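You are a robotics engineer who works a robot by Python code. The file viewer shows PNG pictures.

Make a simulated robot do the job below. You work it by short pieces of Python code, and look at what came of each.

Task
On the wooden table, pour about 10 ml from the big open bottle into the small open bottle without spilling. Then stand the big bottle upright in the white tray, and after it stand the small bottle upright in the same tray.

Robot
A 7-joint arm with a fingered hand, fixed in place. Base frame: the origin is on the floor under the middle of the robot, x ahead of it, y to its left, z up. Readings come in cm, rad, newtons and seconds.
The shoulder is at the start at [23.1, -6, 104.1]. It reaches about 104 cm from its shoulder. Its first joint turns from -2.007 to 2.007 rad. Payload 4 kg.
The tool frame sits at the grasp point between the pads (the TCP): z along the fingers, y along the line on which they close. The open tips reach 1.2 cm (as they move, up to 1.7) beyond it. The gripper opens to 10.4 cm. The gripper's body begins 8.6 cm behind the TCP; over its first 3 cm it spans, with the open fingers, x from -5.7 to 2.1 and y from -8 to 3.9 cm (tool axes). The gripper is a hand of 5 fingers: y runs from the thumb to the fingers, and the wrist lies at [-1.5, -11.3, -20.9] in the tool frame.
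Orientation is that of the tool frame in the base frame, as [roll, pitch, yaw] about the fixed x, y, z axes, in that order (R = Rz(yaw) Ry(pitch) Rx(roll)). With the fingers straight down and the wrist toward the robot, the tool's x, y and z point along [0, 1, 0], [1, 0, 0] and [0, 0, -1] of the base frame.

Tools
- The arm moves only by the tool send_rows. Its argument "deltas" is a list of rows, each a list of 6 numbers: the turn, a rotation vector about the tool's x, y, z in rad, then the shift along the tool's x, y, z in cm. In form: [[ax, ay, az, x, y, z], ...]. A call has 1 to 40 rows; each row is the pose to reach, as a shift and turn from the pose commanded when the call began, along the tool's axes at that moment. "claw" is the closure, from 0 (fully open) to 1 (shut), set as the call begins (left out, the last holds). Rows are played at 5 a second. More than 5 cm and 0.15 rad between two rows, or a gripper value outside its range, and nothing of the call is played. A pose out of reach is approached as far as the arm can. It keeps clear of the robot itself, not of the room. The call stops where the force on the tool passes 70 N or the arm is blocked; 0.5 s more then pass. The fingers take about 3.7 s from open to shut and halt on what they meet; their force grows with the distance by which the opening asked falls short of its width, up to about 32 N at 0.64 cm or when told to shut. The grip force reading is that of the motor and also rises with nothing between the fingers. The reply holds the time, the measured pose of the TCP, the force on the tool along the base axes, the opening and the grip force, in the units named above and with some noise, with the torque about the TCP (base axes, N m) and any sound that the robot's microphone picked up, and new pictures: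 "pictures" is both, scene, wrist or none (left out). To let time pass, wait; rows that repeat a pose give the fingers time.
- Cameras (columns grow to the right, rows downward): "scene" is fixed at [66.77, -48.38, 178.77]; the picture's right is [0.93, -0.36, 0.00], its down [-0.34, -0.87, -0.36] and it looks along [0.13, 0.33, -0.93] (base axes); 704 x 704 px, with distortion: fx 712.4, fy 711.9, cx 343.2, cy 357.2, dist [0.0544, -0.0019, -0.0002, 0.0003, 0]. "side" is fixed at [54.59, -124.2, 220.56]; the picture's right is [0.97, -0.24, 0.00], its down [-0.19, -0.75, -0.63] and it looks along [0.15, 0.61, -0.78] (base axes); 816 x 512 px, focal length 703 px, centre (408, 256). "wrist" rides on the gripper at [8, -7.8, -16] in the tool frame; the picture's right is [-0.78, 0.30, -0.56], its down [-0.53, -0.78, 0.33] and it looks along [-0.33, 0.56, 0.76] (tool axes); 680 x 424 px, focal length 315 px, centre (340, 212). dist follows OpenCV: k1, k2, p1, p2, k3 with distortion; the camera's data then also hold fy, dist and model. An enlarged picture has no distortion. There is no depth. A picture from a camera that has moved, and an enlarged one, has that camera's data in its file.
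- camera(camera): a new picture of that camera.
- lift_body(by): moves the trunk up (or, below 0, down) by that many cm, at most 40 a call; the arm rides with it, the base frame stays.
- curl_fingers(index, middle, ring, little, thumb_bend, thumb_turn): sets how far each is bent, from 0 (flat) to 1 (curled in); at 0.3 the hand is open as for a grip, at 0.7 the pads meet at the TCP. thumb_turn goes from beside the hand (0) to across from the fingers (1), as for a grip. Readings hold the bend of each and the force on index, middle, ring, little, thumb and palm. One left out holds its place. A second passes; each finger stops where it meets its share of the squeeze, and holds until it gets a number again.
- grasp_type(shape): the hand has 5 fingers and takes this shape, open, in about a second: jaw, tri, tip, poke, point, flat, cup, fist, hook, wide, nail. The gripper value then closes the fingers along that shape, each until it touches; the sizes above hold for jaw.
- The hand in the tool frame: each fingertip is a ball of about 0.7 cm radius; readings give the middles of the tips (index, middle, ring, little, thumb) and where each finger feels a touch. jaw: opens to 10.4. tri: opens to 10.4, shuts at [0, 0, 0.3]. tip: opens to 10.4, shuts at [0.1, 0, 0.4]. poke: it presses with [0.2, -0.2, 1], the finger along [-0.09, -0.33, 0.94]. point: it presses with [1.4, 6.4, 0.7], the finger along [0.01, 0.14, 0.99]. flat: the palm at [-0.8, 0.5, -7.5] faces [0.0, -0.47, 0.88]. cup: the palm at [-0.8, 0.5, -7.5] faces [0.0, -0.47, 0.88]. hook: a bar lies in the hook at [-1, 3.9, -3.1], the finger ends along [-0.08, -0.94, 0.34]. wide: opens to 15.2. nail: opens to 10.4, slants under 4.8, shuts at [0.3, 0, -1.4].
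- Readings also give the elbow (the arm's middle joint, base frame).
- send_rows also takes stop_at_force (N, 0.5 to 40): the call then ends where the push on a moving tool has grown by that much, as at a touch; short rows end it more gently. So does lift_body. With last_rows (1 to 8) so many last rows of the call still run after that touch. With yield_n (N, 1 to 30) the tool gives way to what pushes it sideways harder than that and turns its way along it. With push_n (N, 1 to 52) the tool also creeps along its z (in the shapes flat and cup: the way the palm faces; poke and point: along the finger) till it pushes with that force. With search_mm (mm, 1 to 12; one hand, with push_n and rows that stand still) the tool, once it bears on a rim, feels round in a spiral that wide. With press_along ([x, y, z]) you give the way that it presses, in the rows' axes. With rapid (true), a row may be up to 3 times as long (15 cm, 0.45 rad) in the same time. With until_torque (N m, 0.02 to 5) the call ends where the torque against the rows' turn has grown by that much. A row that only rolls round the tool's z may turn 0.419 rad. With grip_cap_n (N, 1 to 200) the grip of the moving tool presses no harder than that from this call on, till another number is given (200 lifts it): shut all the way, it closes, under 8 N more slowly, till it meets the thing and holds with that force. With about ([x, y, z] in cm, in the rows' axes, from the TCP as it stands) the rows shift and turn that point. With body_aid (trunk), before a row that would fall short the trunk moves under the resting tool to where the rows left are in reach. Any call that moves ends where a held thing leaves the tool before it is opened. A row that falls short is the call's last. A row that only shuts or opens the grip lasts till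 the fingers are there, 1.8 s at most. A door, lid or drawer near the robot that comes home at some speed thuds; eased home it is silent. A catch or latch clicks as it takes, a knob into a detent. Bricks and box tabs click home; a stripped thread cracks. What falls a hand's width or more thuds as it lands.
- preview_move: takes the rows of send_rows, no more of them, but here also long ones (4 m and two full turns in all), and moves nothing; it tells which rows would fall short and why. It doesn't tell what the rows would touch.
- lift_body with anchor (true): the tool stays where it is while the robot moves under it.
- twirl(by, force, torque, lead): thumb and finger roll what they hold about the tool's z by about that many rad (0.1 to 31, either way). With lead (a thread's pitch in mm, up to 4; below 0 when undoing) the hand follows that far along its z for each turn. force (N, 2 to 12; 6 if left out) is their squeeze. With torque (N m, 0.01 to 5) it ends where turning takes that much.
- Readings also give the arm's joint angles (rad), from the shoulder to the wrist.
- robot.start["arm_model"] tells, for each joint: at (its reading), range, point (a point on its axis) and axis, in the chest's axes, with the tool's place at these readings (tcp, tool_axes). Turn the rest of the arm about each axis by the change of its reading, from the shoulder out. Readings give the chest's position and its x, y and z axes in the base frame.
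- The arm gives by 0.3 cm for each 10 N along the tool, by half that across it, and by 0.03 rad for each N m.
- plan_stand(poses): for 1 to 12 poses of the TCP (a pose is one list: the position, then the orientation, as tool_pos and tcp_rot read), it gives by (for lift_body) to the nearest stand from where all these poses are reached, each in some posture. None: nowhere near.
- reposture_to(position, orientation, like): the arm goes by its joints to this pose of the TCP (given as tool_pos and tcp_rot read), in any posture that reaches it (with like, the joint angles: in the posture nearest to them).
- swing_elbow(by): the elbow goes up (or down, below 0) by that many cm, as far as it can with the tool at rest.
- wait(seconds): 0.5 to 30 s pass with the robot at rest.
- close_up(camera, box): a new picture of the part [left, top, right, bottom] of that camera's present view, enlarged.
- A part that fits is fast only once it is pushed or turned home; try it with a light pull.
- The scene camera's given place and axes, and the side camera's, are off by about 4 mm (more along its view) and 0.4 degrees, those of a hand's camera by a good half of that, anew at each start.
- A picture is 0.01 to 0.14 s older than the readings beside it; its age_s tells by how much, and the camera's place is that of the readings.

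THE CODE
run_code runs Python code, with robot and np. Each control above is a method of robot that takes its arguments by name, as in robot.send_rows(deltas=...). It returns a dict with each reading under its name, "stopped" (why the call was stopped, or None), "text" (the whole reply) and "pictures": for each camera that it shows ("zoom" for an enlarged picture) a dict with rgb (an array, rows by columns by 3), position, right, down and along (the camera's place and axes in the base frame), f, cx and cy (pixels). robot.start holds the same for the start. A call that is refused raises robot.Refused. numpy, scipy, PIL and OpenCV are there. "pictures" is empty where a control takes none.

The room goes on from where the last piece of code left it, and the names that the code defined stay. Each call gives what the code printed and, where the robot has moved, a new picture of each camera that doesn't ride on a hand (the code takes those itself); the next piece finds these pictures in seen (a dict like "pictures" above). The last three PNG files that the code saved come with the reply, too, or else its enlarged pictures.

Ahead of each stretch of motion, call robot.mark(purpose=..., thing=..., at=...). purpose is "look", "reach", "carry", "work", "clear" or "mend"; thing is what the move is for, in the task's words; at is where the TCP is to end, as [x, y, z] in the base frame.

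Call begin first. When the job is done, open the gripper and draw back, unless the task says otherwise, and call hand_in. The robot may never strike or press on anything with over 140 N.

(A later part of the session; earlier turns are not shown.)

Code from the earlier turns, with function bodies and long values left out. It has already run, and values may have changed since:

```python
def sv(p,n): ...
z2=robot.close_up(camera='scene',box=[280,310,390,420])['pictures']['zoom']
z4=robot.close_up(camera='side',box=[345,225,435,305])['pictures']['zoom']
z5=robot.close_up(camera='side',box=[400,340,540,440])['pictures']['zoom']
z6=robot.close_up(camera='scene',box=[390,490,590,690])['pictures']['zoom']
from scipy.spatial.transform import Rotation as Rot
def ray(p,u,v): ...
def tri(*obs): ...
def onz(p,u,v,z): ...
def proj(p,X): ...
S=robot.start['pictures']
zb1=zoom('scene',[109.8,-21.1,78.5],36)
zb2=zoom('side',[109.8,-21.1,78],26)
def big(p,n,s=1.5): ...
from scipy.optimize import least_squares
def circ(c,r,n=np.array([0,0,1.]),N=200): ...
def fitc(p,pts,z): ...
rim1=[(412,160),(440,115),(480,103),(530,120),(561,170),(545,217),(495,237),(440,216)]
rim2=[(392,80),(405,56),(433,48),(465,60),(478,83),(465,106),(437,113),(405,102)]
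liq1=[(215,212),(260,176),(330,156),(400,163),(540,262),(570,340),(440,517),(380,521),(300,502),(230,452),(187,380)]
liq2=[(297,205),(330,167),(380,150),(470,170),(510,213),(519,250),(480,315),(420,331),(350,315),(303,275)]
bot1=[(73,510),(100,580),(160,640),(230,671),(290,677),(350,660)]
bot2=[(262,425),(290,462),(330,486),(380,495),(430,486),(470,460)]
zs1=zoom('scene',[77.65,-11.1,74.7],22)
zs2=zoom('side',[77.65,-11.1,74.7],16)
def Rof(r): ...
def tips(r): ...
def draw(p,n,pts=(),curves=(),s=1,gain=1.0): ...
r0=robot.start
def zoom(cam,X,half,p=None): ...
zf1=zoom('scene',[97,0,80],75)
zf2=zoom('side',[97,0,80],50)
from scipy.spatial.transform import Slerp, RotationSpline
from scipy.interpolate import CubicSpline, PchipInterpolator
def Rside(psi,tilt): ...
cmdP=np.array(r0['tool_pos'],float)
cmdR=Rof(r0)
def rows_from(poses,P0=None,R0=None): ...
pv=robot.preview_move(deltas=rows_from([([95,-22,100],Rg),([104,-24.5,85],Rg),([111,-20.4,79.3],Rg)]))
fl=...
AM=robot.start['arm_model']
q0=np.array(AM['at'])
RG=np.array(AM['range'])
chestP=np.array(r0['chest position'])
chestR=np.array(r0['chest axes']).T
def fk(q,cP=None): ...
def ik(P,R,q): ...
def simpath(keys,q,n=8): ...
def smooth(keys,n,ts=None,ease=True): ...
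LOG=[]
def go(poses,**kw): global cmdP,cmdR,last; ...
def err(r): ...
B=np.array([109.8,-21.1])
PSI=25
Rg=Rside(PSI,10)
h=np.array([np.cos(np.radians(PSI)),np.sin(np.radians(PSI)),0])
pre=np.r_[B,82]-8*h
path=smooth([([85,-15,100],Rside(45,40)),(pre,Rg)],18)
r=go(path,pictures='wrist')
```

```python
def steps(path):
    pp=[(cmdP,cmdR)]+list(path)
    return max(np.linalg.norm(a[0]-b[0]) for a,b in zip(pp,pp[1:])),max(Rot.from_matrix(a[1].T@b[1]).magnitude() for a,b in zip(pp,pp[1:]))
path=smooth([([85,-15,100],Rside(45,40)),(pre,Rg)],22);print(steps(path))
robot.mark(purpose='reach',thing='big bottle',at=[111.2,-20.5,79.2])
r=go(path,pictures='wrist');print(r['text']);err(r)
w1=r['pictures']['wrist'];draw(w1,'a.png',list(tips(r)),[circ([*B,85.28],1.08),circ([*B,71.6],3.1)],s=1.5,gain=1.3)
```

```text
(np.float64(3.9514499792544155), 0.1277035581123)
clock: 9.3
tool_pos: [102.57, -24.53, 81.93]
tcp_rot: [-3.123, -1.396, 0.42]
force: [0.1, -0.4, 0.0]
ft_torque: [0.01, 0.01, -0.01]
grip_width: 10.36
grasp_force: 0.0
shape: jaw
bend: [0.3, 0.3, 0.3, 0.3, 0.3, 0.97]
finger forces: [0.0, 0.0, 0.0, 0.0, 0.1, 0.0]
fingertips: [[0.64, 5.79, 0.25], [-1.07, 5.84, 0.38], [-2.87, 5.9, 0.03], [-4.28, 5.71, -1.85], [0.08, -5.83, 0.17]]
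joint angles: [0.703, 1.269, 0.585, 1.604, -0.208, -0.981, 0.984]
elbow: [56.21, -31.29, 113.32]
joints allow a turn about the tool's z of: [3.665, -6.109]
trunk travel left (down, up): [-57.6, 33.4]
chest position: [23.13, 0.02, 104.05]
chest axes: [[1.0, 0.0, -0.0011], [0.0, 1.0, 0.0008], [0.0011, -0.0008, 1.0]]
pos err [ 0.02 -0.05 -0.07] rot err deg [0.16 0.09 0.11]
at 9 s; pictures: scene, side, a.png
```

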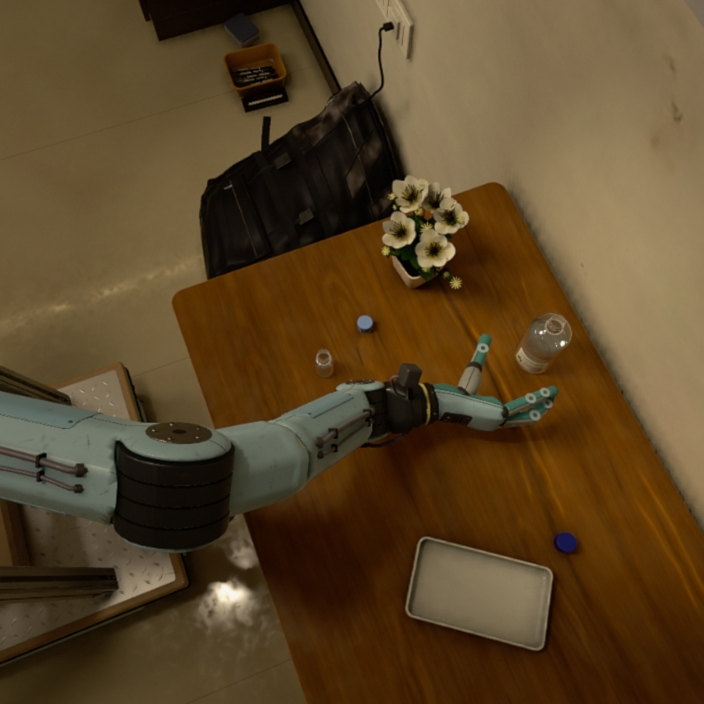

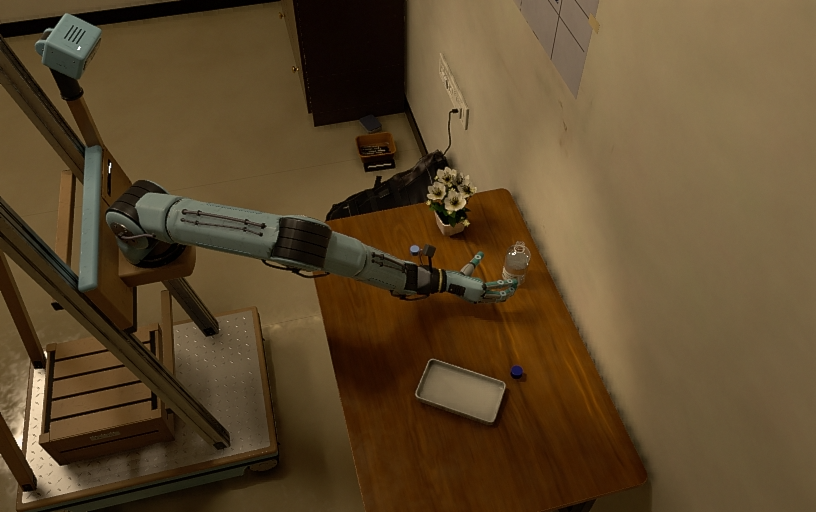

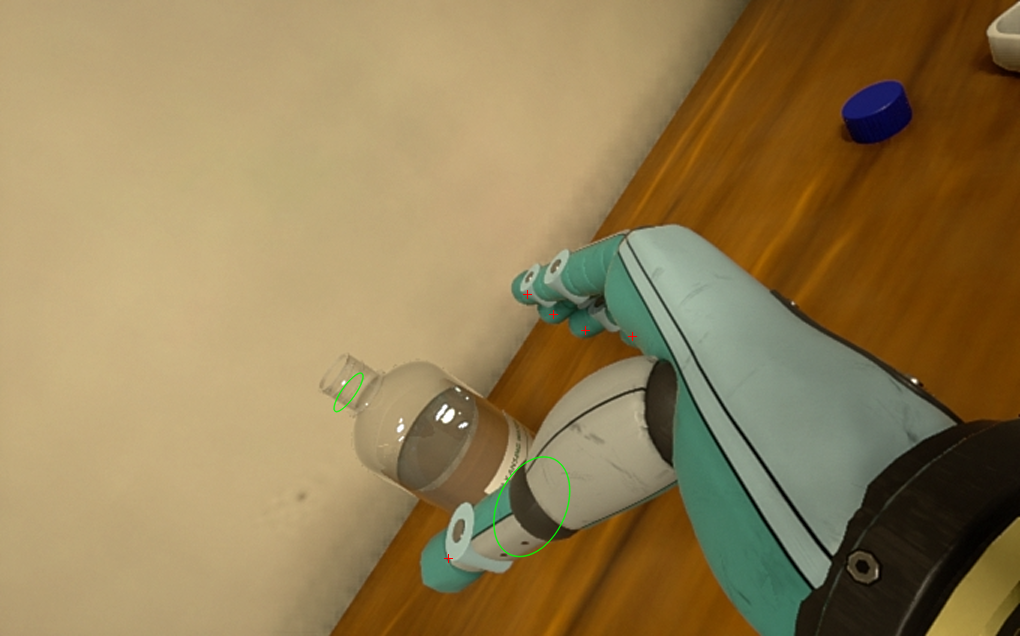

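```python
r1=r
def camtool(p,P,R):
    Rc=np.stack([p['right'],p['down'],p['along']],1)
    return R.T@(p['position']-np.array(P)),R.T@Rc
for p,rr in[(S['wrist'],r0),(w1,r1)]:
    a,b=camtool(p,rr['tool_pos'],Rof(rr));print(a.round(2),b.T.round(3).tolist())
wz1=zoom('wrist',[*B,82.5],60);wz2=zoom('wrist',[100.6,-48.85,73.8],45)
for p in(w1,wz1,wz2):print(p['position'],p['along'])
draw(wz1,'a.png',s=1.5);draw(wz2,'b.png',s=1.5)
hz1=zoom('scene',[102,-23,82],70);draw(hz1,'c.png',list(tips(r1)),gain=1.4)
```

```text
[  7.96  -7.89 -15.98] [[-0.775, 0.296, -0.559], [-0.535, -0.777, 0.33], [-0.336, 0.555, 0.761]]
[  8.12  -7.83 -16.03] [[-0.778, 0.296, -0.554], [-0.534, -0.776, 0.335], [-0.331, 0.557, 0.762]]
[ 86.25 -23.57  92.74] [ 0.8628 -0.2088 -0.4605]
[ 86.25 -23.57  92.74] [ 0.8628 -0.2088 -0.4605]
[ 86.25 -23.57  92.74] [ 0.8628 -0.2088 -0.4605]
at 9 s; pictures: a.png, b.png, c.png
```

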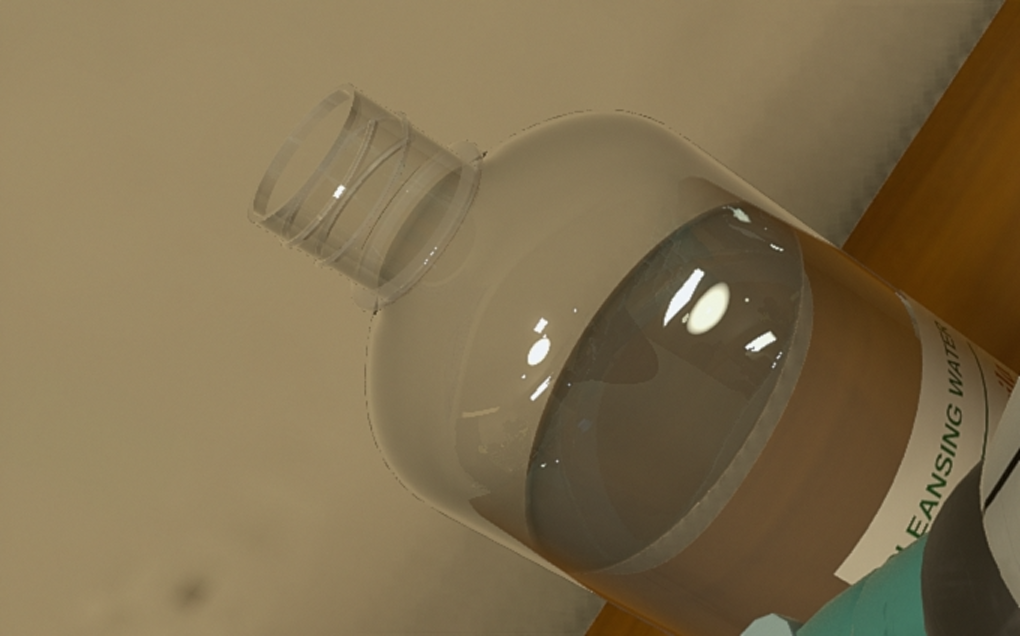

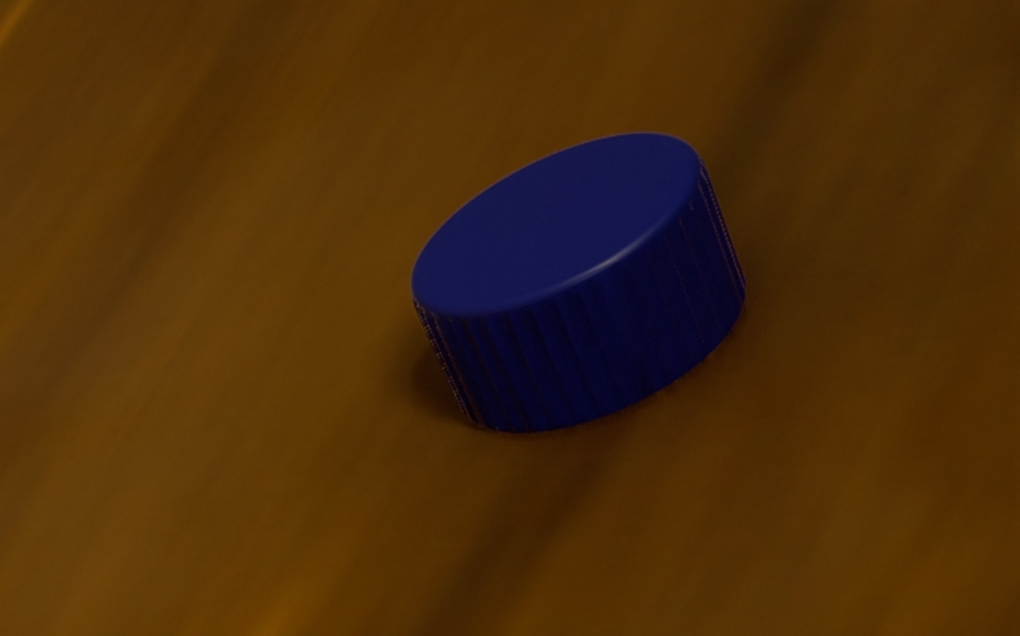

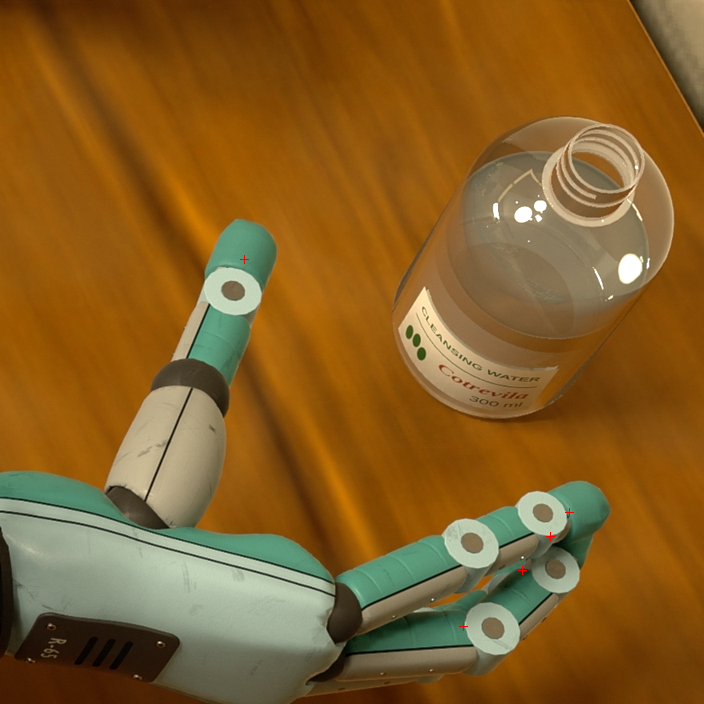

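```python
hz2=zoom('side',[102,-23,82],42);draw(hz2,'a.png',s=1.5,gain=1.4)
wz3=robot.close_up(camera='wrist',box=[150,150,535,390])['pictures']['zoom'];draw(wz3,'b.png',s=1.5,gain=1.3)
```

```text
at 9 s; pictures: a.png, b.png
```

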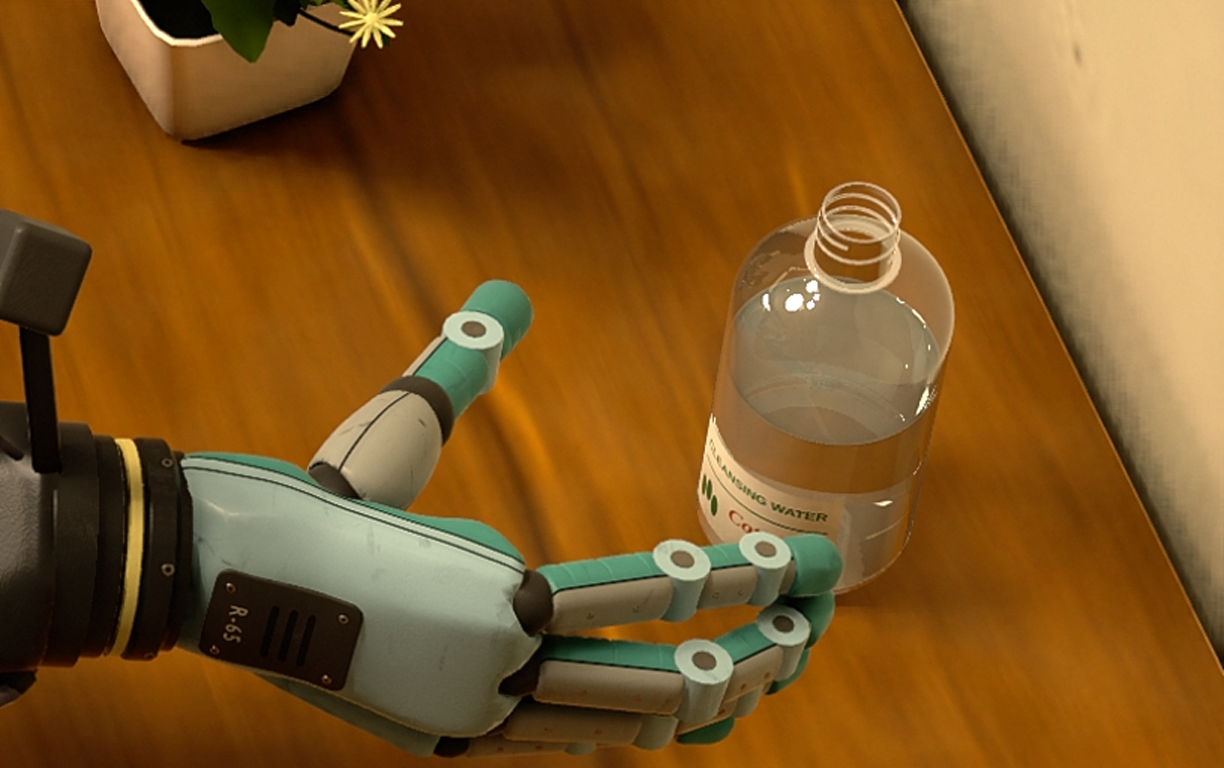

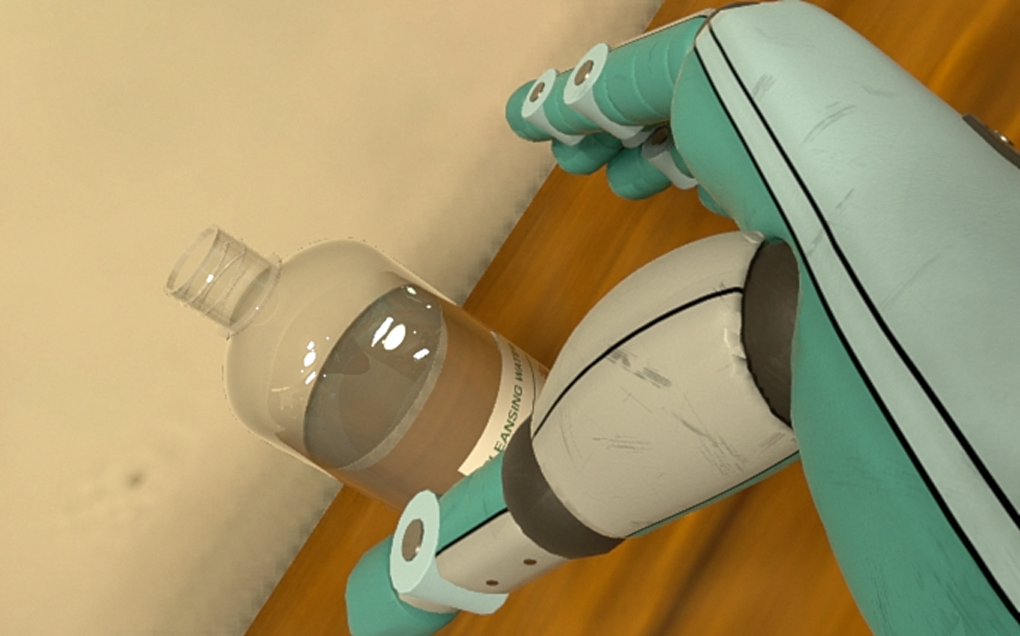

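```python
def kind(p):
    if np.allclose(p['position'],S['scene']['position']):return 'scene'
    if np.allclose(p['position'],S['side']['position']):return 'side'
    return 'w%.2f'%p['position'].sum()
def corr(p,x):
    q=dict(p);R=Rot.from_rotvec(x[3:]).as_matrix();q['position']=p['position']+x[:3]
    for k in('right','down','along'):q[k]=R@p[k]
    return q
k=1/1.5
OBS={'bigmouth':[(zb1,486.5,170),(zb2,435,80.5),(wz1,300*k,150.5*k)],
'bluecap':[(z6,621.5,185),(z5,649,156),(wz2,556*k,224*k)],
'thumbpin':[(hz1,232,290.5),(hz2,474*k,329*k),(wz3,413*k,540*k)],
'ipin1':[(hz1,543,512.5),(hz2,765*k,549*k),(wz3,538*k,92*k)],
'ipin2':[(hz1,471,542.5),(hz2,682*k,559*k),(wz3,584*k,73*k)],
'label':[(zb1,136,421),(zb2,275,301),(wz1,835*k,574*k)],
'smallmouth':[(zs1,372.5,216.5),(zs2,382.5,132.5)],
'smallcap':[(z2,543,78),(z4,567.5,152)],
'mark':[(z2,526,349),(z4,537,299)],
'corner':[(S['scene'],500,184),(S['side'],507,189),(S['wrist'],338,138)]}
for i,(a,b) in enumerate(fl):OBS['f%d'%i]=[(zf1,*a),(zf2,*b)]
def BA(OBS):
    cams=sorted({kind(o[0]) for v in OBS.values() for o in v});names=list(OBS)
    X0=np.array([tri(*OBS[n])[0] for n in names])
    def f(x):
        C={c:x[6*i:6*i+6] for i,c in enumerate(cams)};X=x[6*len(cams):].reshape(-1,3);res=[]
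        for c in cams:
            s=(0.15,0.004) if c[0]=='w' else (0.4,0.006)
            res+=list(C[c][:3]/s[0])+list(C[c][3:]/s[1])
        for n,Xi in zip(names,X):
            for p,u,v in OBS[n]:
                res+=list((proj(corr(p,C[kind(p)]),Xi)-[u,v])/2)
        return np.array(res)
    s=least_squares(f,np.r_[np.zeros(6*len(cams)),X0.ravel()])
    C={c:s.x[6*i:6*i+6] for i,c in enumerate(cams)}
    return C,dict(zip(names,s.x[6*len(cams):].reshape(-1,3))),s
CC,XX,s=BA(OBS);print(s.cost)
for c in CC:print(c,CC[c][:3].round(2),np.degrees(CC[c][3:]).round(2))
for n in XX:print(n,XX[n].round(2),(cmdR.T@(XX[n]-cmdP)).round(2) if 'pin' in n else '')
def cc(p): return corr(p,CC[kind(p)]) if kind(p) in CC else p
draw(cc(hz1),'a.png',list(tips(r1)),gain=1.4)
zt=XX['bigmouth'][2]
print(fitc(cc(zb1),rim1,zt),fitc(cc(zb2),rim2,zt))
for z in [79,79.5,80]:print(z,fitc(cc(zb1),liq1,z),fitc(cc(zb2),liq2,z))
for z in [72,72.5,73]:print(z,fitc(cc(zb1),bot1,z),fitc(cc(zb2),bot2,z))
for nm,uv,z in[('idx knuckle',(340,605),83.5),('palm',(280,537),83),('thumb mcp',(190,385),83),('thenar edge',(226,445),83),('thumb base',(145,505),84)]:
    print(nm,(cmdR.T@(onz(cc(hz1),*uv,z)-cmdP)).round(1))
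```

```text
3.9658048375497437
scene [-0.25 -0.23  0.53] [-0.03  0.15  0.02]
side [ 0.04  0.25 -0.24] [ 0.14 -0.05  0.02]
w155.42 [ 0.02 -0.   -0.05] [-0.05  0.05  0.03]
w211.91 [ 0.01 -0.    0.01] [-0.01 -0.03  0.  ]
bigmouth [109.12 -21.6   86.61] 
bluecap [ 99.97 -49.1   74.76] 
thumbpin [ 98.71 -20.5   83.34] [ 1.01 -5.24 -2.  ]
ipin1 [103.87 -29.79  83.65] [ 1.44  5.37 -1.31]
ipin2 [101.4  -29.97  84.25] [ 1.63  4.49 -3.71]
label [106.14 -20.86  77.71] 
smallmouth [ 77.25 -11.83  79.75] 
smallcap [85.89 -7.28 74.94] 
mark [ 83.1  -13.26  73.24] 
corner [118.19   9.8   72.46] 
f0 [ 98.83 -10.22  84.96] 
f1 [90.84 -2.29 86.55] 
f2 [95.14  5.88 86.81] 
f3 [102.7   -2.28  88.17] 
f4 [96.73 -5.82 88.67] 
f5 [97.38  3.93 87.96] 
f6 [97.6   1.52 87.6 ] 
(array([109.125, -21.6  ,   1.059]), np.float64(0.021)) (array([109.144, -21.576,   1.076]), np.float64(0.016))
79 (array([109.659, -21.263,   3.057]), np.float64(0.045)) (array([109.627, -20.702,   3.019]), np.float64(0.052))
79.5 (array([109.444, -21.4  ,   3.042]), np.float64(0.045)) (array([109.433, -21.067,   3.008]), np.float64(0.052))
80 (array([109.229, -21.536,   3.027]), np.float64(0.045)) (array([109.238, -21.432,   2.998]), np.float64(0.052))
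72 (array([109.613, -21.299,   3.054]), np.float64(0.024)) (array([109.569, -20.694,   3.126]), np.float64(0.02))
72.5 (array([109.412, -21.426,   3.04 ]), np.float64(0.024)) (array([109.384, -21.043,   3.116]), np.float64(0.019))
73 (array([109.211, -21.554,   3.026]), np.float64(0.024)) (array([109.199, -21.391,   3.105]), np.float64(0.019))
idx knuckle [ 0.3  3.  -7.2]
palm [-0.1  0.5 -6.5]
thumb mcp [ 0.2 -4.3 -4.8]
thenar edge [ 0.  -2.4 -5.5]
thumb base [ 0.5 -2.8 -8.9]
at 9 s; pictures: a.png
```

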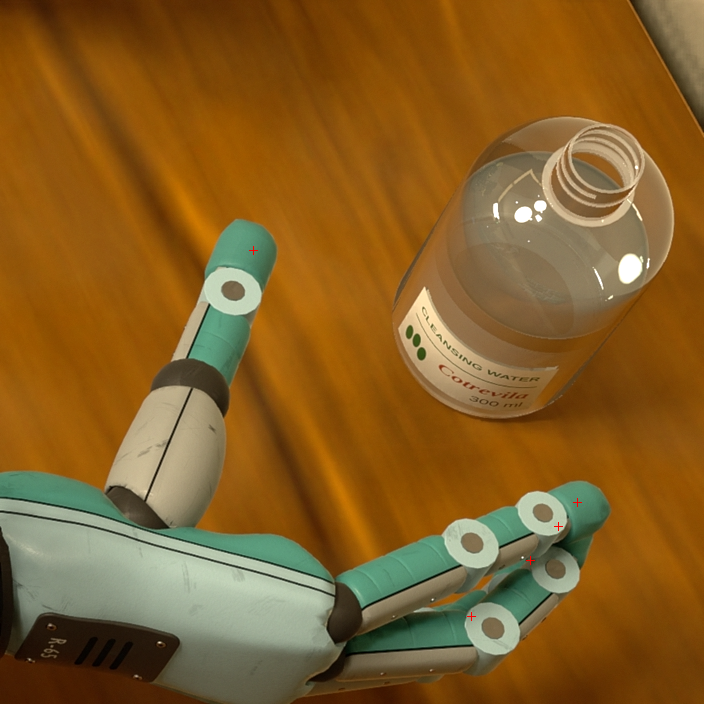

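```python
B=XX['bigmouth'][:2];ZT=72.9
Pg=np.r_[B,80.8]+1.3*Rg[:,2];print(Pg)
robot.mark(purpose='reach',thing='big bottle',at=Pg.round(1).tolist())
r=go(smooth([(Pg,Rg)],8));err(r);print(r['force'],r['finger forces'])
if max(r['finger forces'])<0.6:
    r=go([(Pg,Rg)]*2,claw=1,grip_cap_n=15,pictures='wrist');print(r['text']);err(r)
    w2=r['pictures']['wrist'];draw(w2,'a.png',list(tips(r)),[circ(XX['bigmouth'],1.07)],s=1.5,gain=1.3)
    hz=zoom('scene',[107,-22,81],60);draw(cc(hz),'b.png',list(tips(r)),[circ(XX['bigmouth'],1.07)],gain=1.4)
```

```text
[110.2839738  -21.0548053   80.57425737]
pos err [0.01 0.02 0.22] rot err deg [0.16 0.09 0.23]
[0.3, 0.2, 0.5] [0.0, 0.1, 0.0, 0.1, 0.0, 0.0]
clock: 14.2
tool_pos: [110.28, -21.07, 80.76]
tcp_rot: [-3.137, -1.398, 0.433]
force: [0.8, 0.1, 0.5]
mean force: [0.1, -0.13, 0.19]
ft_torque: [-0.13, -0.01, 0.03]
grip_width: 4.82
grasp_force: 15.2
shape: jaw
bend: [0.52, 0.51, 0.49, 0.52, 0.52, 1.0]
finger forces: [6.9, 4.0, 1.9, 2.7, 14.8, 0.0]
fingertips: [[0.6, 3.03, 0.36], [-1.1, 3.21, 0.41], [-2.85, 3.41, 0.01], [-4.35, 3.31, -1.25], [0.03, -3.3, 0.25]]
touch: [[0.68, 2.65, 0.11], [-1.09, 2.7, 0.22], [-2.83, 2.94, -0.13], [-4.23, 2.75, -1.25], [0.11, -2.9, -0.11]]
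joint angles: [0.559, 1.37, 0.592, 1.325, -0.129, -0.857, 0.946]
elbow: [59.98, -26.35, 109.26]
joints allow a turn about the tool's z of: [2.443, -1.745]
trunk travel left (down, up): [-57.6, 33.4]
chest position: [23.14, 0.03, 104.04]
chest axes: [[1.0, 0.0, -0.0012], [0.0, 1.0, 0.0007], [0.0012, -0.0007, 1.0]]
pos err [-0.   -0.02  0.19] rot err deg [ 0.08 -0.07  0.07]
at 14 s; pictures: scene, side, a.png, b.png
```

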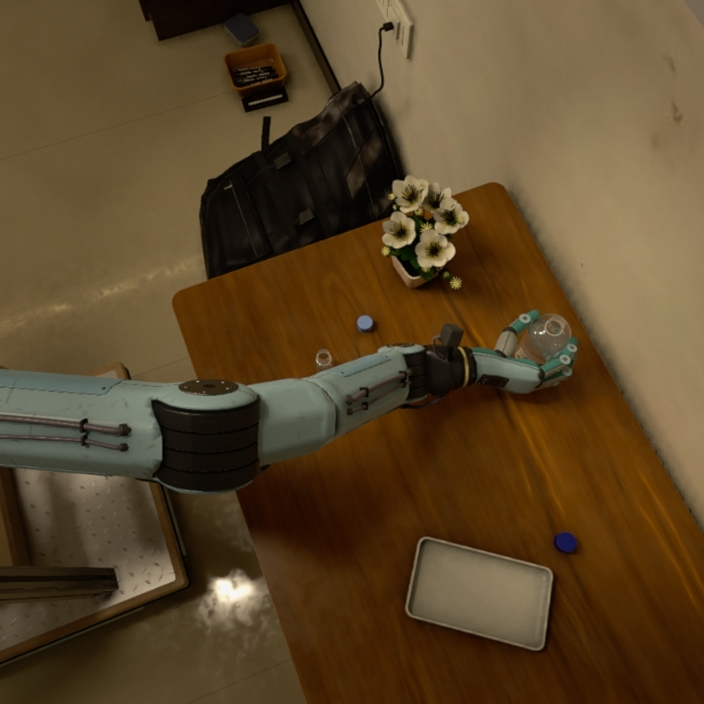

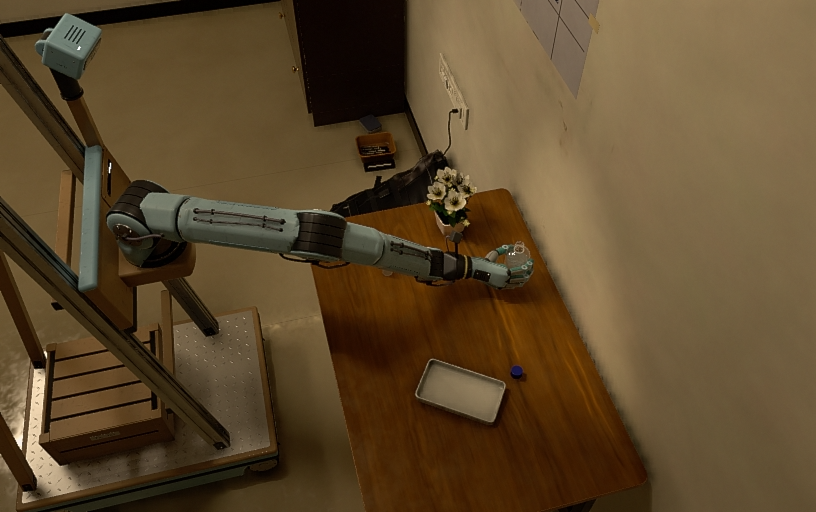

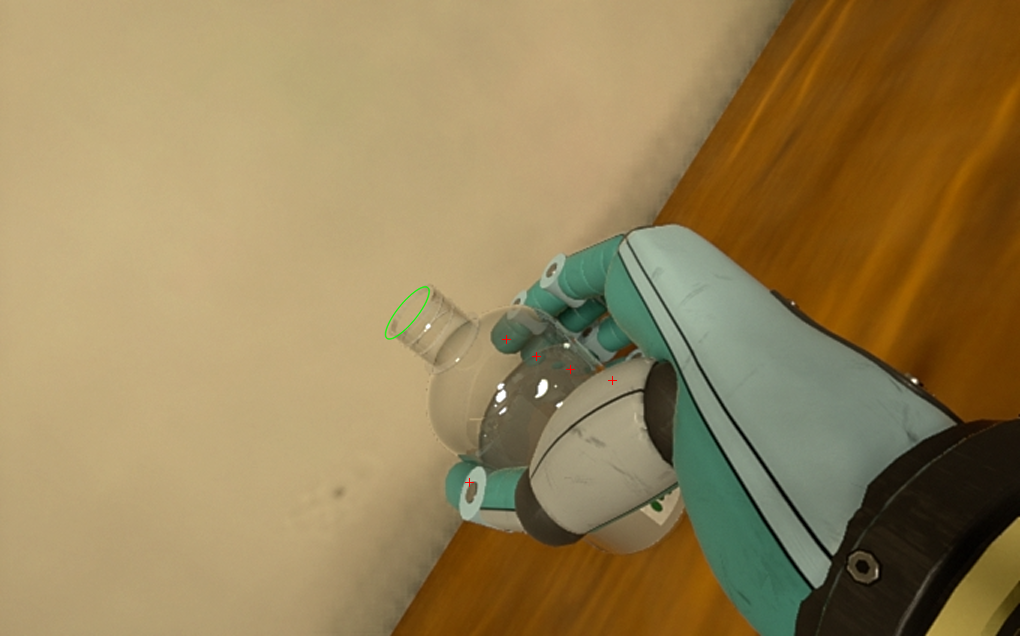

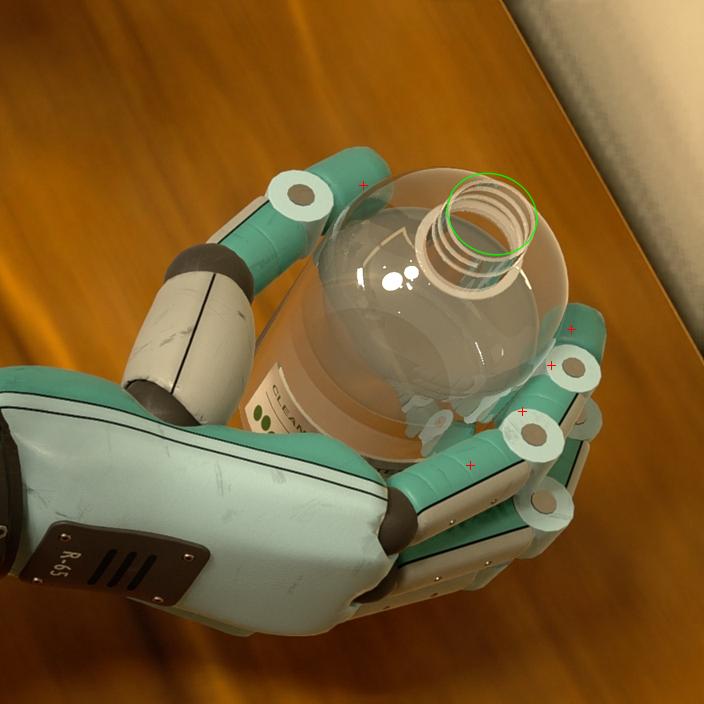

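```python
rg=r
Mb=XX['bigmouth']
sil=[(487,152),(520,129),(560,114),(605,109),(650,119),(690,140),(760,187),(840,246),(374,316),(366,360),(368,410),(385,463),(420,501),(480,535),(590,590)]
def prof(s,R,s0,s1,n):   # s depth below the mouth
    t=np.clip((s1-s)/(s1-s0),0,1);return np.where(s<s0,1.065,1.065+(R-1.065)*(1-t**n)**(1/n))
def silres(x):
    out=[]
    for u,v in sil:
        o,d=ray(cc(wz1),u*k,v*k);t=np.linspace(18,32,1500)[:,None];P=o+t*d
        rr=np.linalg.norm(P[:,:2]-Mb[:2],axis=1);ss=Mb[2]-P[:,2]
        th=np.linspace(0,np.pi/2,80);R,s0,s1,n=x
        ps=np.r_[s1-(s1-s0)*np.cos(th)**(2/n),np.linspace(s1,13,150)];pr=np.r_[1.065+(R-1.065)*np.sin(th)**(2/n),np.full(150,R)]
        D=np.sqrt((ss[:,None]-ps)**2+(rr[:,None]-pr)**2).min(1)*np.sign(rr-prof(ss,*x))
        out.append(D.min())
    return np.array(out)
sf=least_squares(silres,[3.1,2.0,4.3,2.0],diff_step=1e-2);print(sf.x,sf.fun.round(2))
lq=[(735,201),(680,226),(620,285),(560,372),(530,460),(527,520),(548,560),(600,570),(680,520),(750,425),(798,330),(801,250)]
for z in(80,80.2,80.4):print(z,fitc(cc(wz1),[(u*k,v*k) for u,v in lq],z))
HB=13.65
g=np.arange(-3.1,3.1,0.02)+0.01;ss=np.arange(0,HB-0.1,0.02)+0.01
ri=prof(ss,*sf.x)-0.08
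W=2*np.sqrt(np.clip(ri[:,None]**2-g**2,0,None))*0.02*0.02
V0=W[ss>Mb[2]-80.2].sum();print('V0',V0,'cap',W.sum())
def Vhold(th,hh=0):
    t=np.radians(th);z=-ss[:,None]*np.cos(t)+(g+0.98)*np.sin(t);return (W*np.clip((hh-z)/0.02+0.5,0,1)).sum()
for th in range(68,86):print(th,round(Vhold(th),1),round(Vhold(th,0.2),1))
wzg=zoom('wrist',Mb-[0,0,3],60);draw(wzg,'a.png',s=1.5)
```

```text
[3.09974613 2.41414826 4.2396696  1.81866102] [ 0.01  0.04  0.03  0.01 -0.03  0.    0.05  0.04 -0.02 -0.02 -0.03  0.
 -0.02  0.   -0.05]
80 (array([109.522, -21.594,   3.07 ]), np.float64(0.092))
80.2 (array([109.156, -21.626,   3.022]), np.float64(0.09))
80.4 (array([108.789, -21.657,   2.974]), np.float64(0.089))
V0 204.55786454425396 cap 312.17516027037243
68 267.7 275.5
69 263.5 271.8
70 258.8 267.6
71 253.6 263.0
72 247.8 257.9
73 241.4 252.2
74 234.1 245.7
75 226.2 238.4
76 217.8 230.4
77 209.2 222.1
78 200.3 213.5
79 191.2 204.6
80 182.0 195.5
81 172.7 186.3
82 163.3 177.0
83 153.9 167.6
84 144.5 158.2
85 135.1 148.7
at 14 s; pictures: a.png
```

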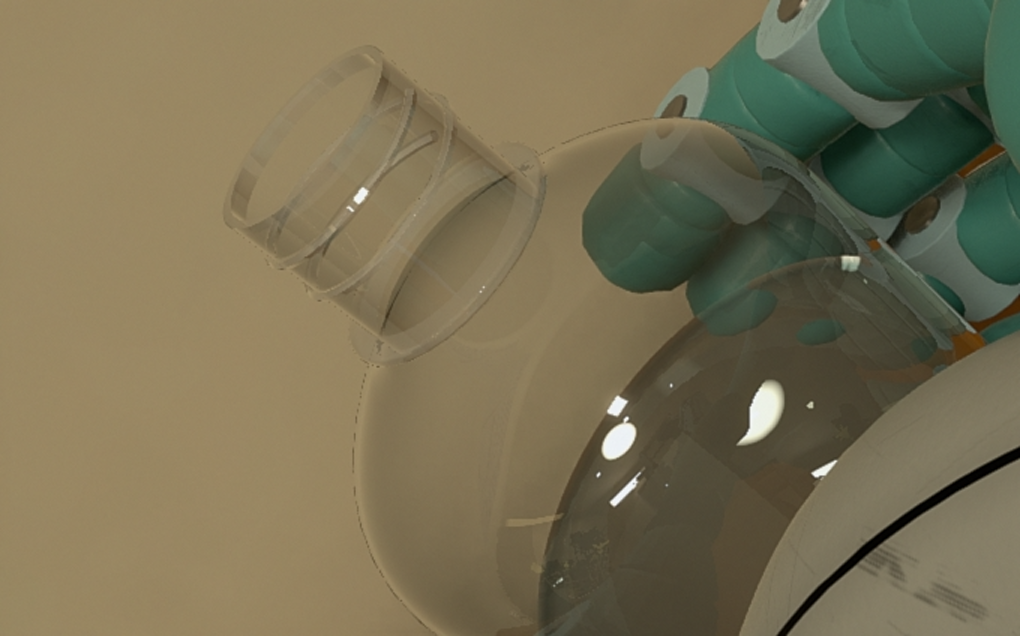

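```python
Mn,e=tri((cc(hz),487,221),(wzg,304*k,137*k));print(Mn,e)
Pm=cmdP+[0,0,0.2]
Mt=Rg.T@(Mn-Pm);at=Rg.T@np.array([0,0,1.]);ft=Rg.T@h
Lt=Mt+1.0*ft;print(Mt,at,Lt)
SM=XX['smallmouth'].copy();PP=10
hp=np.array([np.cos(np.radians(PP)),np.sin(np.radians(PP)),0]);lp=np.array([-hp[1],hp[0],0]);UP=np.array([0,0,1.])
def pourpose(th,fwd,up,lat=0):
    R=Rside(PP,10+th);return SM+fwd*hp+up*UP+lat*lp-R@Lt,R
Pe,Re=pourpose(60,-2.0,4.2);print(Pe)
keys=[(Pg+[-1.0,-0.3,4],Rg),([99,-23.5,90],Rside(24,16)),([83,-22.5,90.5],Rside(18,38)),([73,-16,87],Rside(12,60)),(Pe,Re)]
path=smooth(keys,36);print(steps(path))
def bottlepts(P,R):
    a=R@at;M=P+R@Mt
    return np.vstack([circ(M-s*a,float(prof(np.array(s),*sf.x))+(0.1 if 0.4<s<1.3 else 0.27 if 1.7<s<2.1 else 0),a,36) for s in np.arange(0,HB+0.01,0.273)])
def dsmall(X):
    rr=np.linalg.norm(X[:,:2]-SM[:2],axis=1)
    d1=np.hypot(np.clip(rr-1.0,0,None),np.clip(X[:,2]-SM[2],0,None));d2=np.hypot(np.clip(rr-1.43,0,None),np.clip(X[:,2]-SM[2]+1.6,0,None))
    return min(d1.min(),d2.min())
q=np.array(rg['joint angles'])
for P,R in path[::2]+path[-1:]:
    X=bottlepts(P,R);q,e=ik(P,R,q);pts=fk(q)[2];wr=P+R@[-1.5,-11.3,-20.9]
    print(P.round(1),'tilt',round(np.degrees(np.arccos((R@at)[2]))),'low',round(X[:,2].min()-ZT,1),'dsmall',round(dsmall(X),1),'wrist',wr.round(0),'q4',q[3].round(2))
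print(robot.preview_move(deltas=rows_from(path))['text'])
```

```text
[108.95 -21.72  86.56] [0.01, 0.01]
[ 5.43908857  0.03910945 -2.47215975] [ 0.98480775  0.         -0.17364818] [ 5.61273675  0.03910945 -1.48735199]
[ 70.58394945 -12.96172792  80.63634565]
(np.float64(2.270649882682505), 0.06381977994404964)
[110.3 -21.1  80.7] tilt 0 low -0.1 dsmall 28.7 wrist [ 87. -20.  83.] q4 1.31
[110.1 -21.1  81.7] tilt 0 low 1.0 dsmall 28.5 wrist [ 86. -20.  84.] q4 1.33
[109.7 -21.2  83.6] tilt 0 low 2.8 dsmall 28.2 wrist [ 86. -20.  86.] q4 1.37
[108.5 -21.5  85.8] tilt 0 low 5.0 dsmall 27.2 wrist [ 85. -20.  88.] q4 1.44
[106.2 -22.1  87.7] tilt 1 low 6.9 dsmall 25.1 wrist [ 83. -21.  90.] q4 1.55
[102.5 -22.9  89.2] tilt 3 low 8.4 dsmall 22.1 wrist [ 79. -21.  93.] q4 1.69
[ 98.2 -23.6  90.1] tilt 7 low 9.2 dsmall 18.8 wrist [ 75. -22.  95.] q4 1.84
[ 93.8 -24.1  90.6] tilt 11 low 9.7 dsmall 15.6 wrist [ 71. -21.  97.] q4 1.98
[ 89.6 -24.   90.8] tilt 17 low 9.9 dsmall 12.8 wrist [ 68. -20.  99.] q4 2.1
[ 85.6 -23.3  90.7] tilt 23 low 9.9 dsmall 10.4 wrist [ 65. -19. 101.] q4 2.2
[ 81.7 -22.   90.4] tilt 30 low 9.9 dsmall 8.7 wrist [ 62. -16. 103.] q4 2.29
[ 78.2 -20.1  89.9] tilt 37 low 9.8 dsmall 7.9 wrist [ 61. -13. 104.] q4 2.36
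[ 75.4 -18.   89. ] tilt 44 low 9.3 dsmall 7.8 wrist [ 60. -10. 105.] q4 2.4
[ 73.3 -16.3  87.4] tilt 49 low 8.1 dsmall 7.2 wrist [ 59.  -8. 105.] q4 2.41
[ 72.  -14.9  85.3] tilt 53 low 6.4 dsmall 5.9 wrist [ 59.  -6. 103.] q4 2.41
[ 71.3 -14.   83.2] tilt 57 low 4.6 dsmall 4.3 wrist [ 60.  -5. 102.] q4 2.4
[ 70.8 -13.3  81.6] tilt 59 low 3.2 dsmall 3.5 wrist [ 60.  -4. 101.] q4 2.39
[ 70.6 -13.   80.7] tilt 60 low 2.5 dsmall 3.2 wrist [ 60.  -3. 100.] q4 2.38
[ 70.6 -13.   80.6] tilt 60 low 2.4 dsmall 3.2 wrist [ 60.  -3. 100.] q4 2.38
every row is in reach
fingertips at the last pose, as now bent (base frame): [[71.7, -15.8, 80.5], [70.2, -16.2, 79.9], [68.5, -16.7, 79.7], [66.7, -17.0, 80.4], [70.1, -9.6, 80.4]]
at 14 s; pictures: scene, side
```

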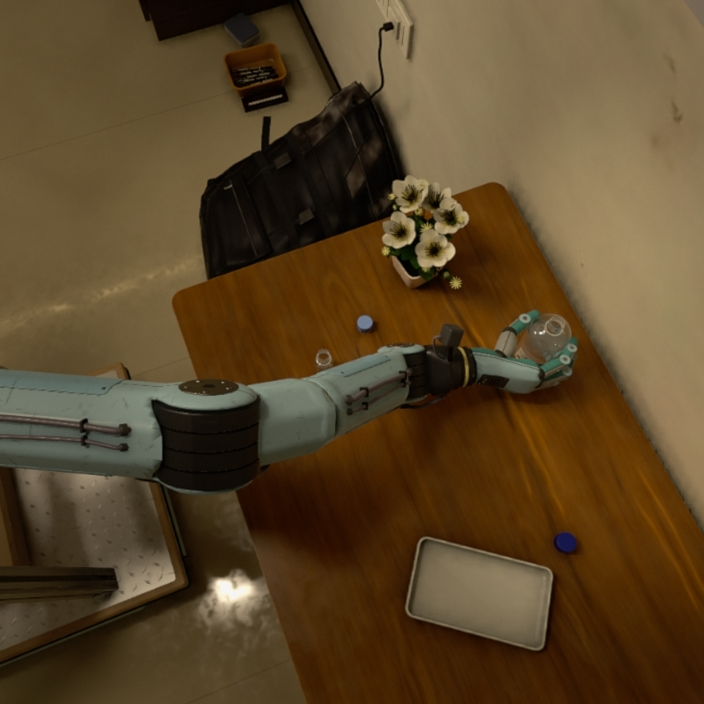

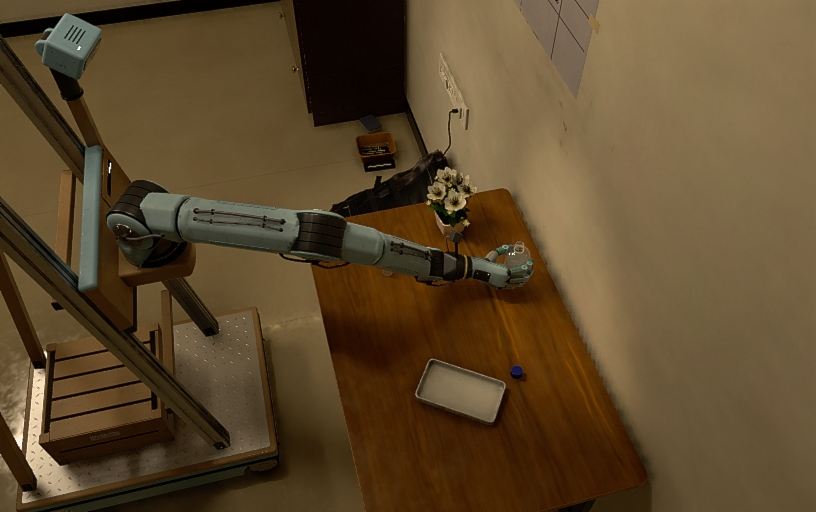

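```python
robot.mark(purpose='carry',thing='big bottle',at=Pe.round(1).tolist())
r=go(path,pictures='wrist');print(r['text']);err(r)
w3=r['pictures']['wrist']
def look3(half=(55,34,24),X=None,overlay=True):
    global A1,A2,A3
    X=SM+[-1,0,0] if X is None else X
    A1=zoom('wrist',X,half[0]);A2=zoom('scene',X,half[1]);A3=zoom('side',X,half[2])
    cv=[circ(cmdP+cmdR@Mt,1.065,cmdR@at),circ(SM,0.92)] if overlay else []
    draw(A1,'a.png',curves=cv,s=1.5,gain=1.3);draw(cc(A2),'b.png',curves=cv,gain=1.4);draw(cc(A3),'c.png',curves=cv,s=1.5,gain=1.4)
look3((85,60,42),SM+[-2,0,1.5])
```

```text
clock: 21.8
tool_pos: [70.49, -13.01, 80.82]
tcp_rot: [3.141, -0.347, 0.175]
force: [-0.4, 0.6, -2.0]
ft_torque: [0.02, -0.07, 0.0]
grip_width: 4.75
grasp_force: 15.0
shape: jaw
bend: [0.53, 0.51, 0.49, 0.52, 0.52, 1.0]
finger forces: [7.2, 3.6, 2.2, 1.3, 14.4, 0.1]
fingertips: [[0.63, 2.91, 0.4], [-1.01, 3.08, 0.37], [-2.85, 3.41, 0.01], [-4.26, 3.34, -1.25], [-0.07, -3.26, 0.26]]
touch: [[0.57, 2.54, 0.21], [-1.09, 2.67, 0.2], [-2.9, 3.01, -0.1], [-4.21, 2.75, -1.06], [-0.03, -2.94, 0.03]]
joint angles: [0.288, 0.656, 0.414, 2.382, 1.232, -0.885, 0.213]
elbow: [51.2, -12.54, 135.47]
joints allow a turn about the tool's z of: [4.712, -6.283]
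trunk travel left (down, up): [-57.6, 33.4]
chest position: [23.12, 0.07, 104.07]
chest axes: [[1.0, 0.0, -0.0011], [0.0, 1.0, 0.0003], [0.0011, -0.0003, 1.0]]
pos err [-0.09 -0.05  0.18] rot err deg [-0.05  0.11  0.02]
at 22 s; pictures: scene, side, a.png, b.png, c.png
```

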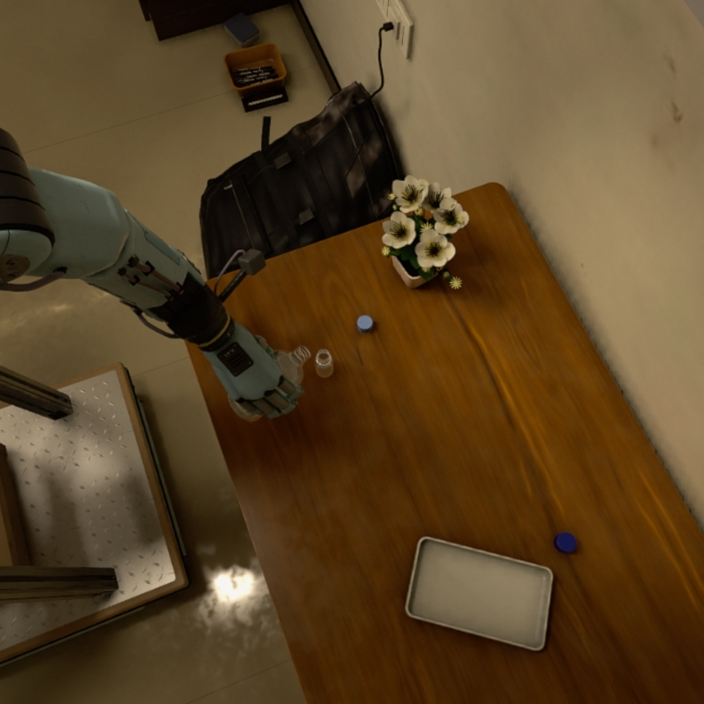

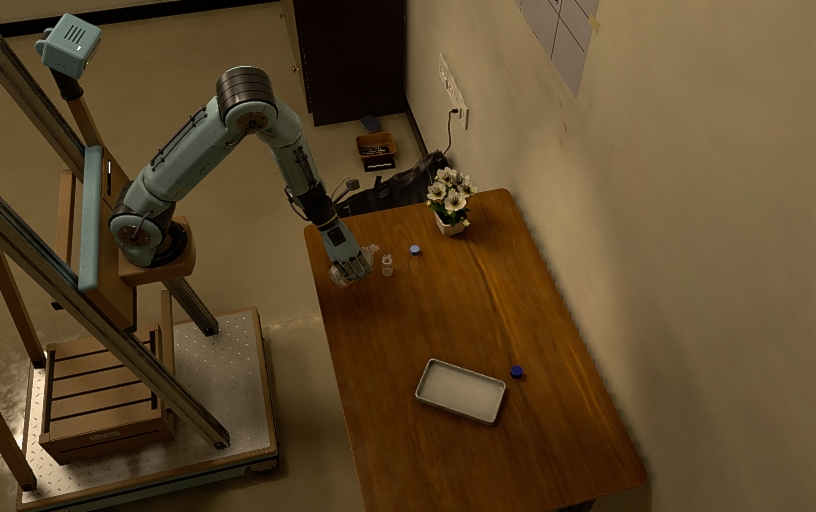

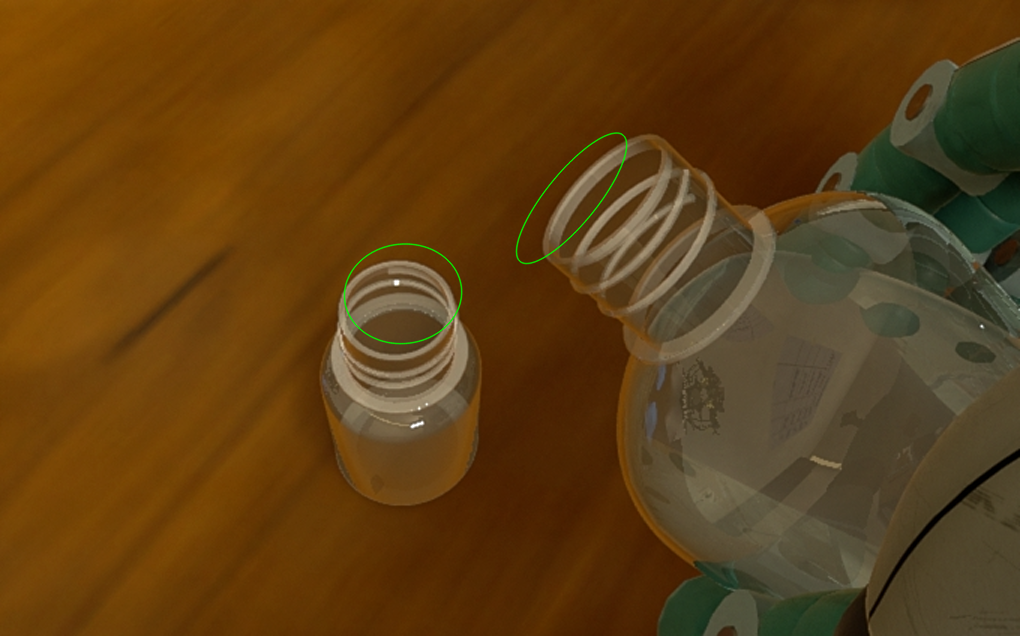

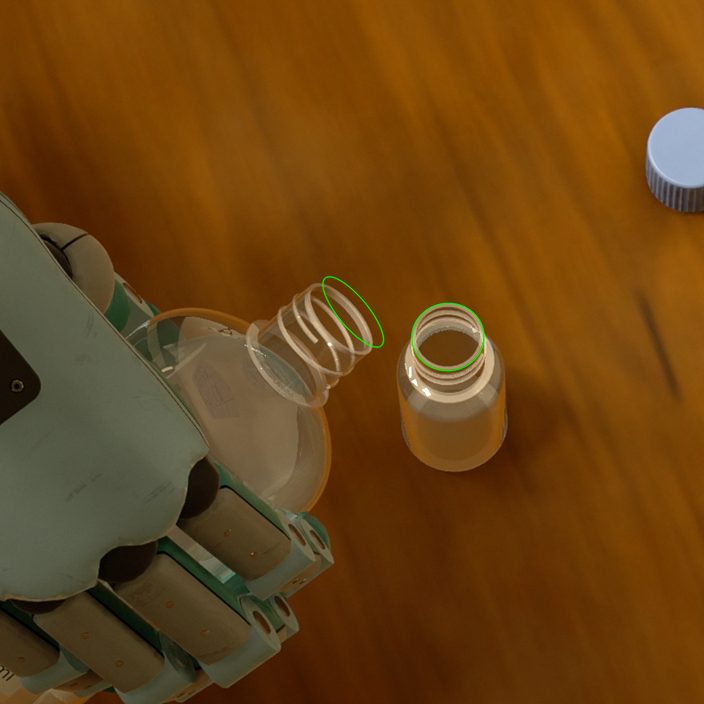

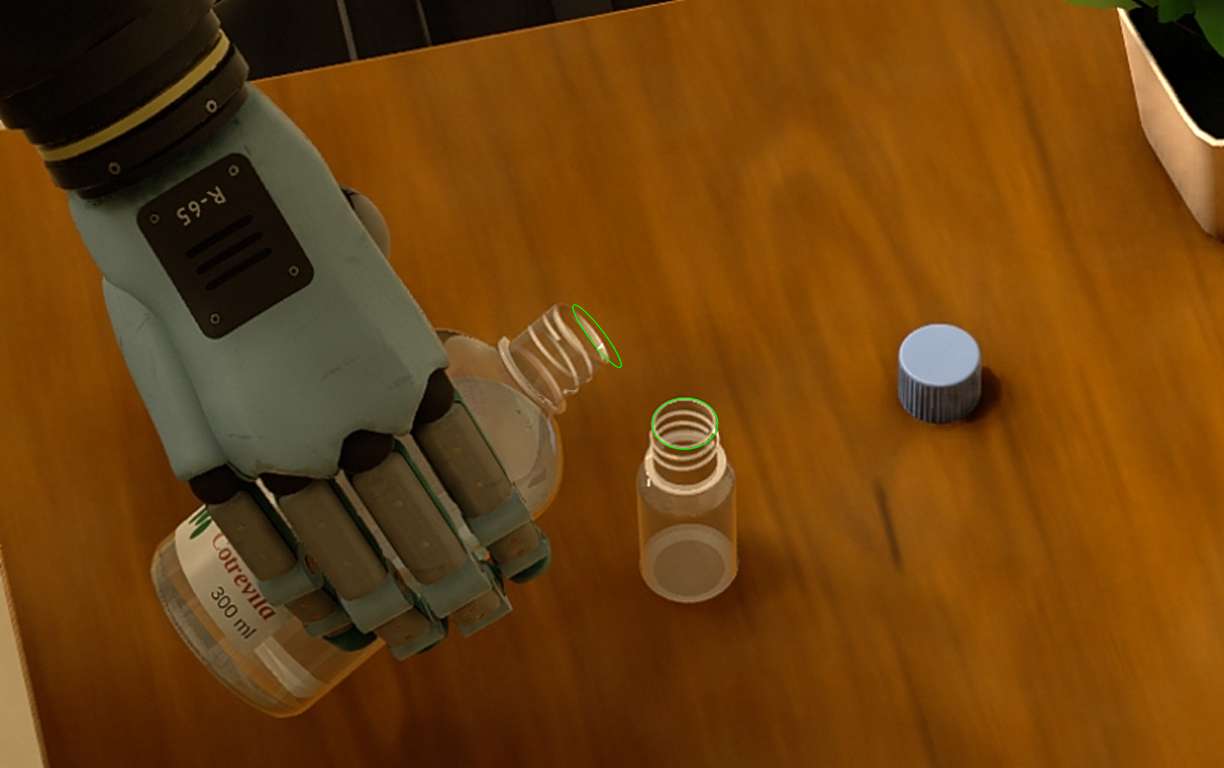

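```python
r3=r;Bs3=A3;Bw3=A1;Bc3=A2
look3((52,27,18),SM+[-1.7,0,2.0],False)
```

```text
at 22 s; pictures: a.png, b.png, c.png
```

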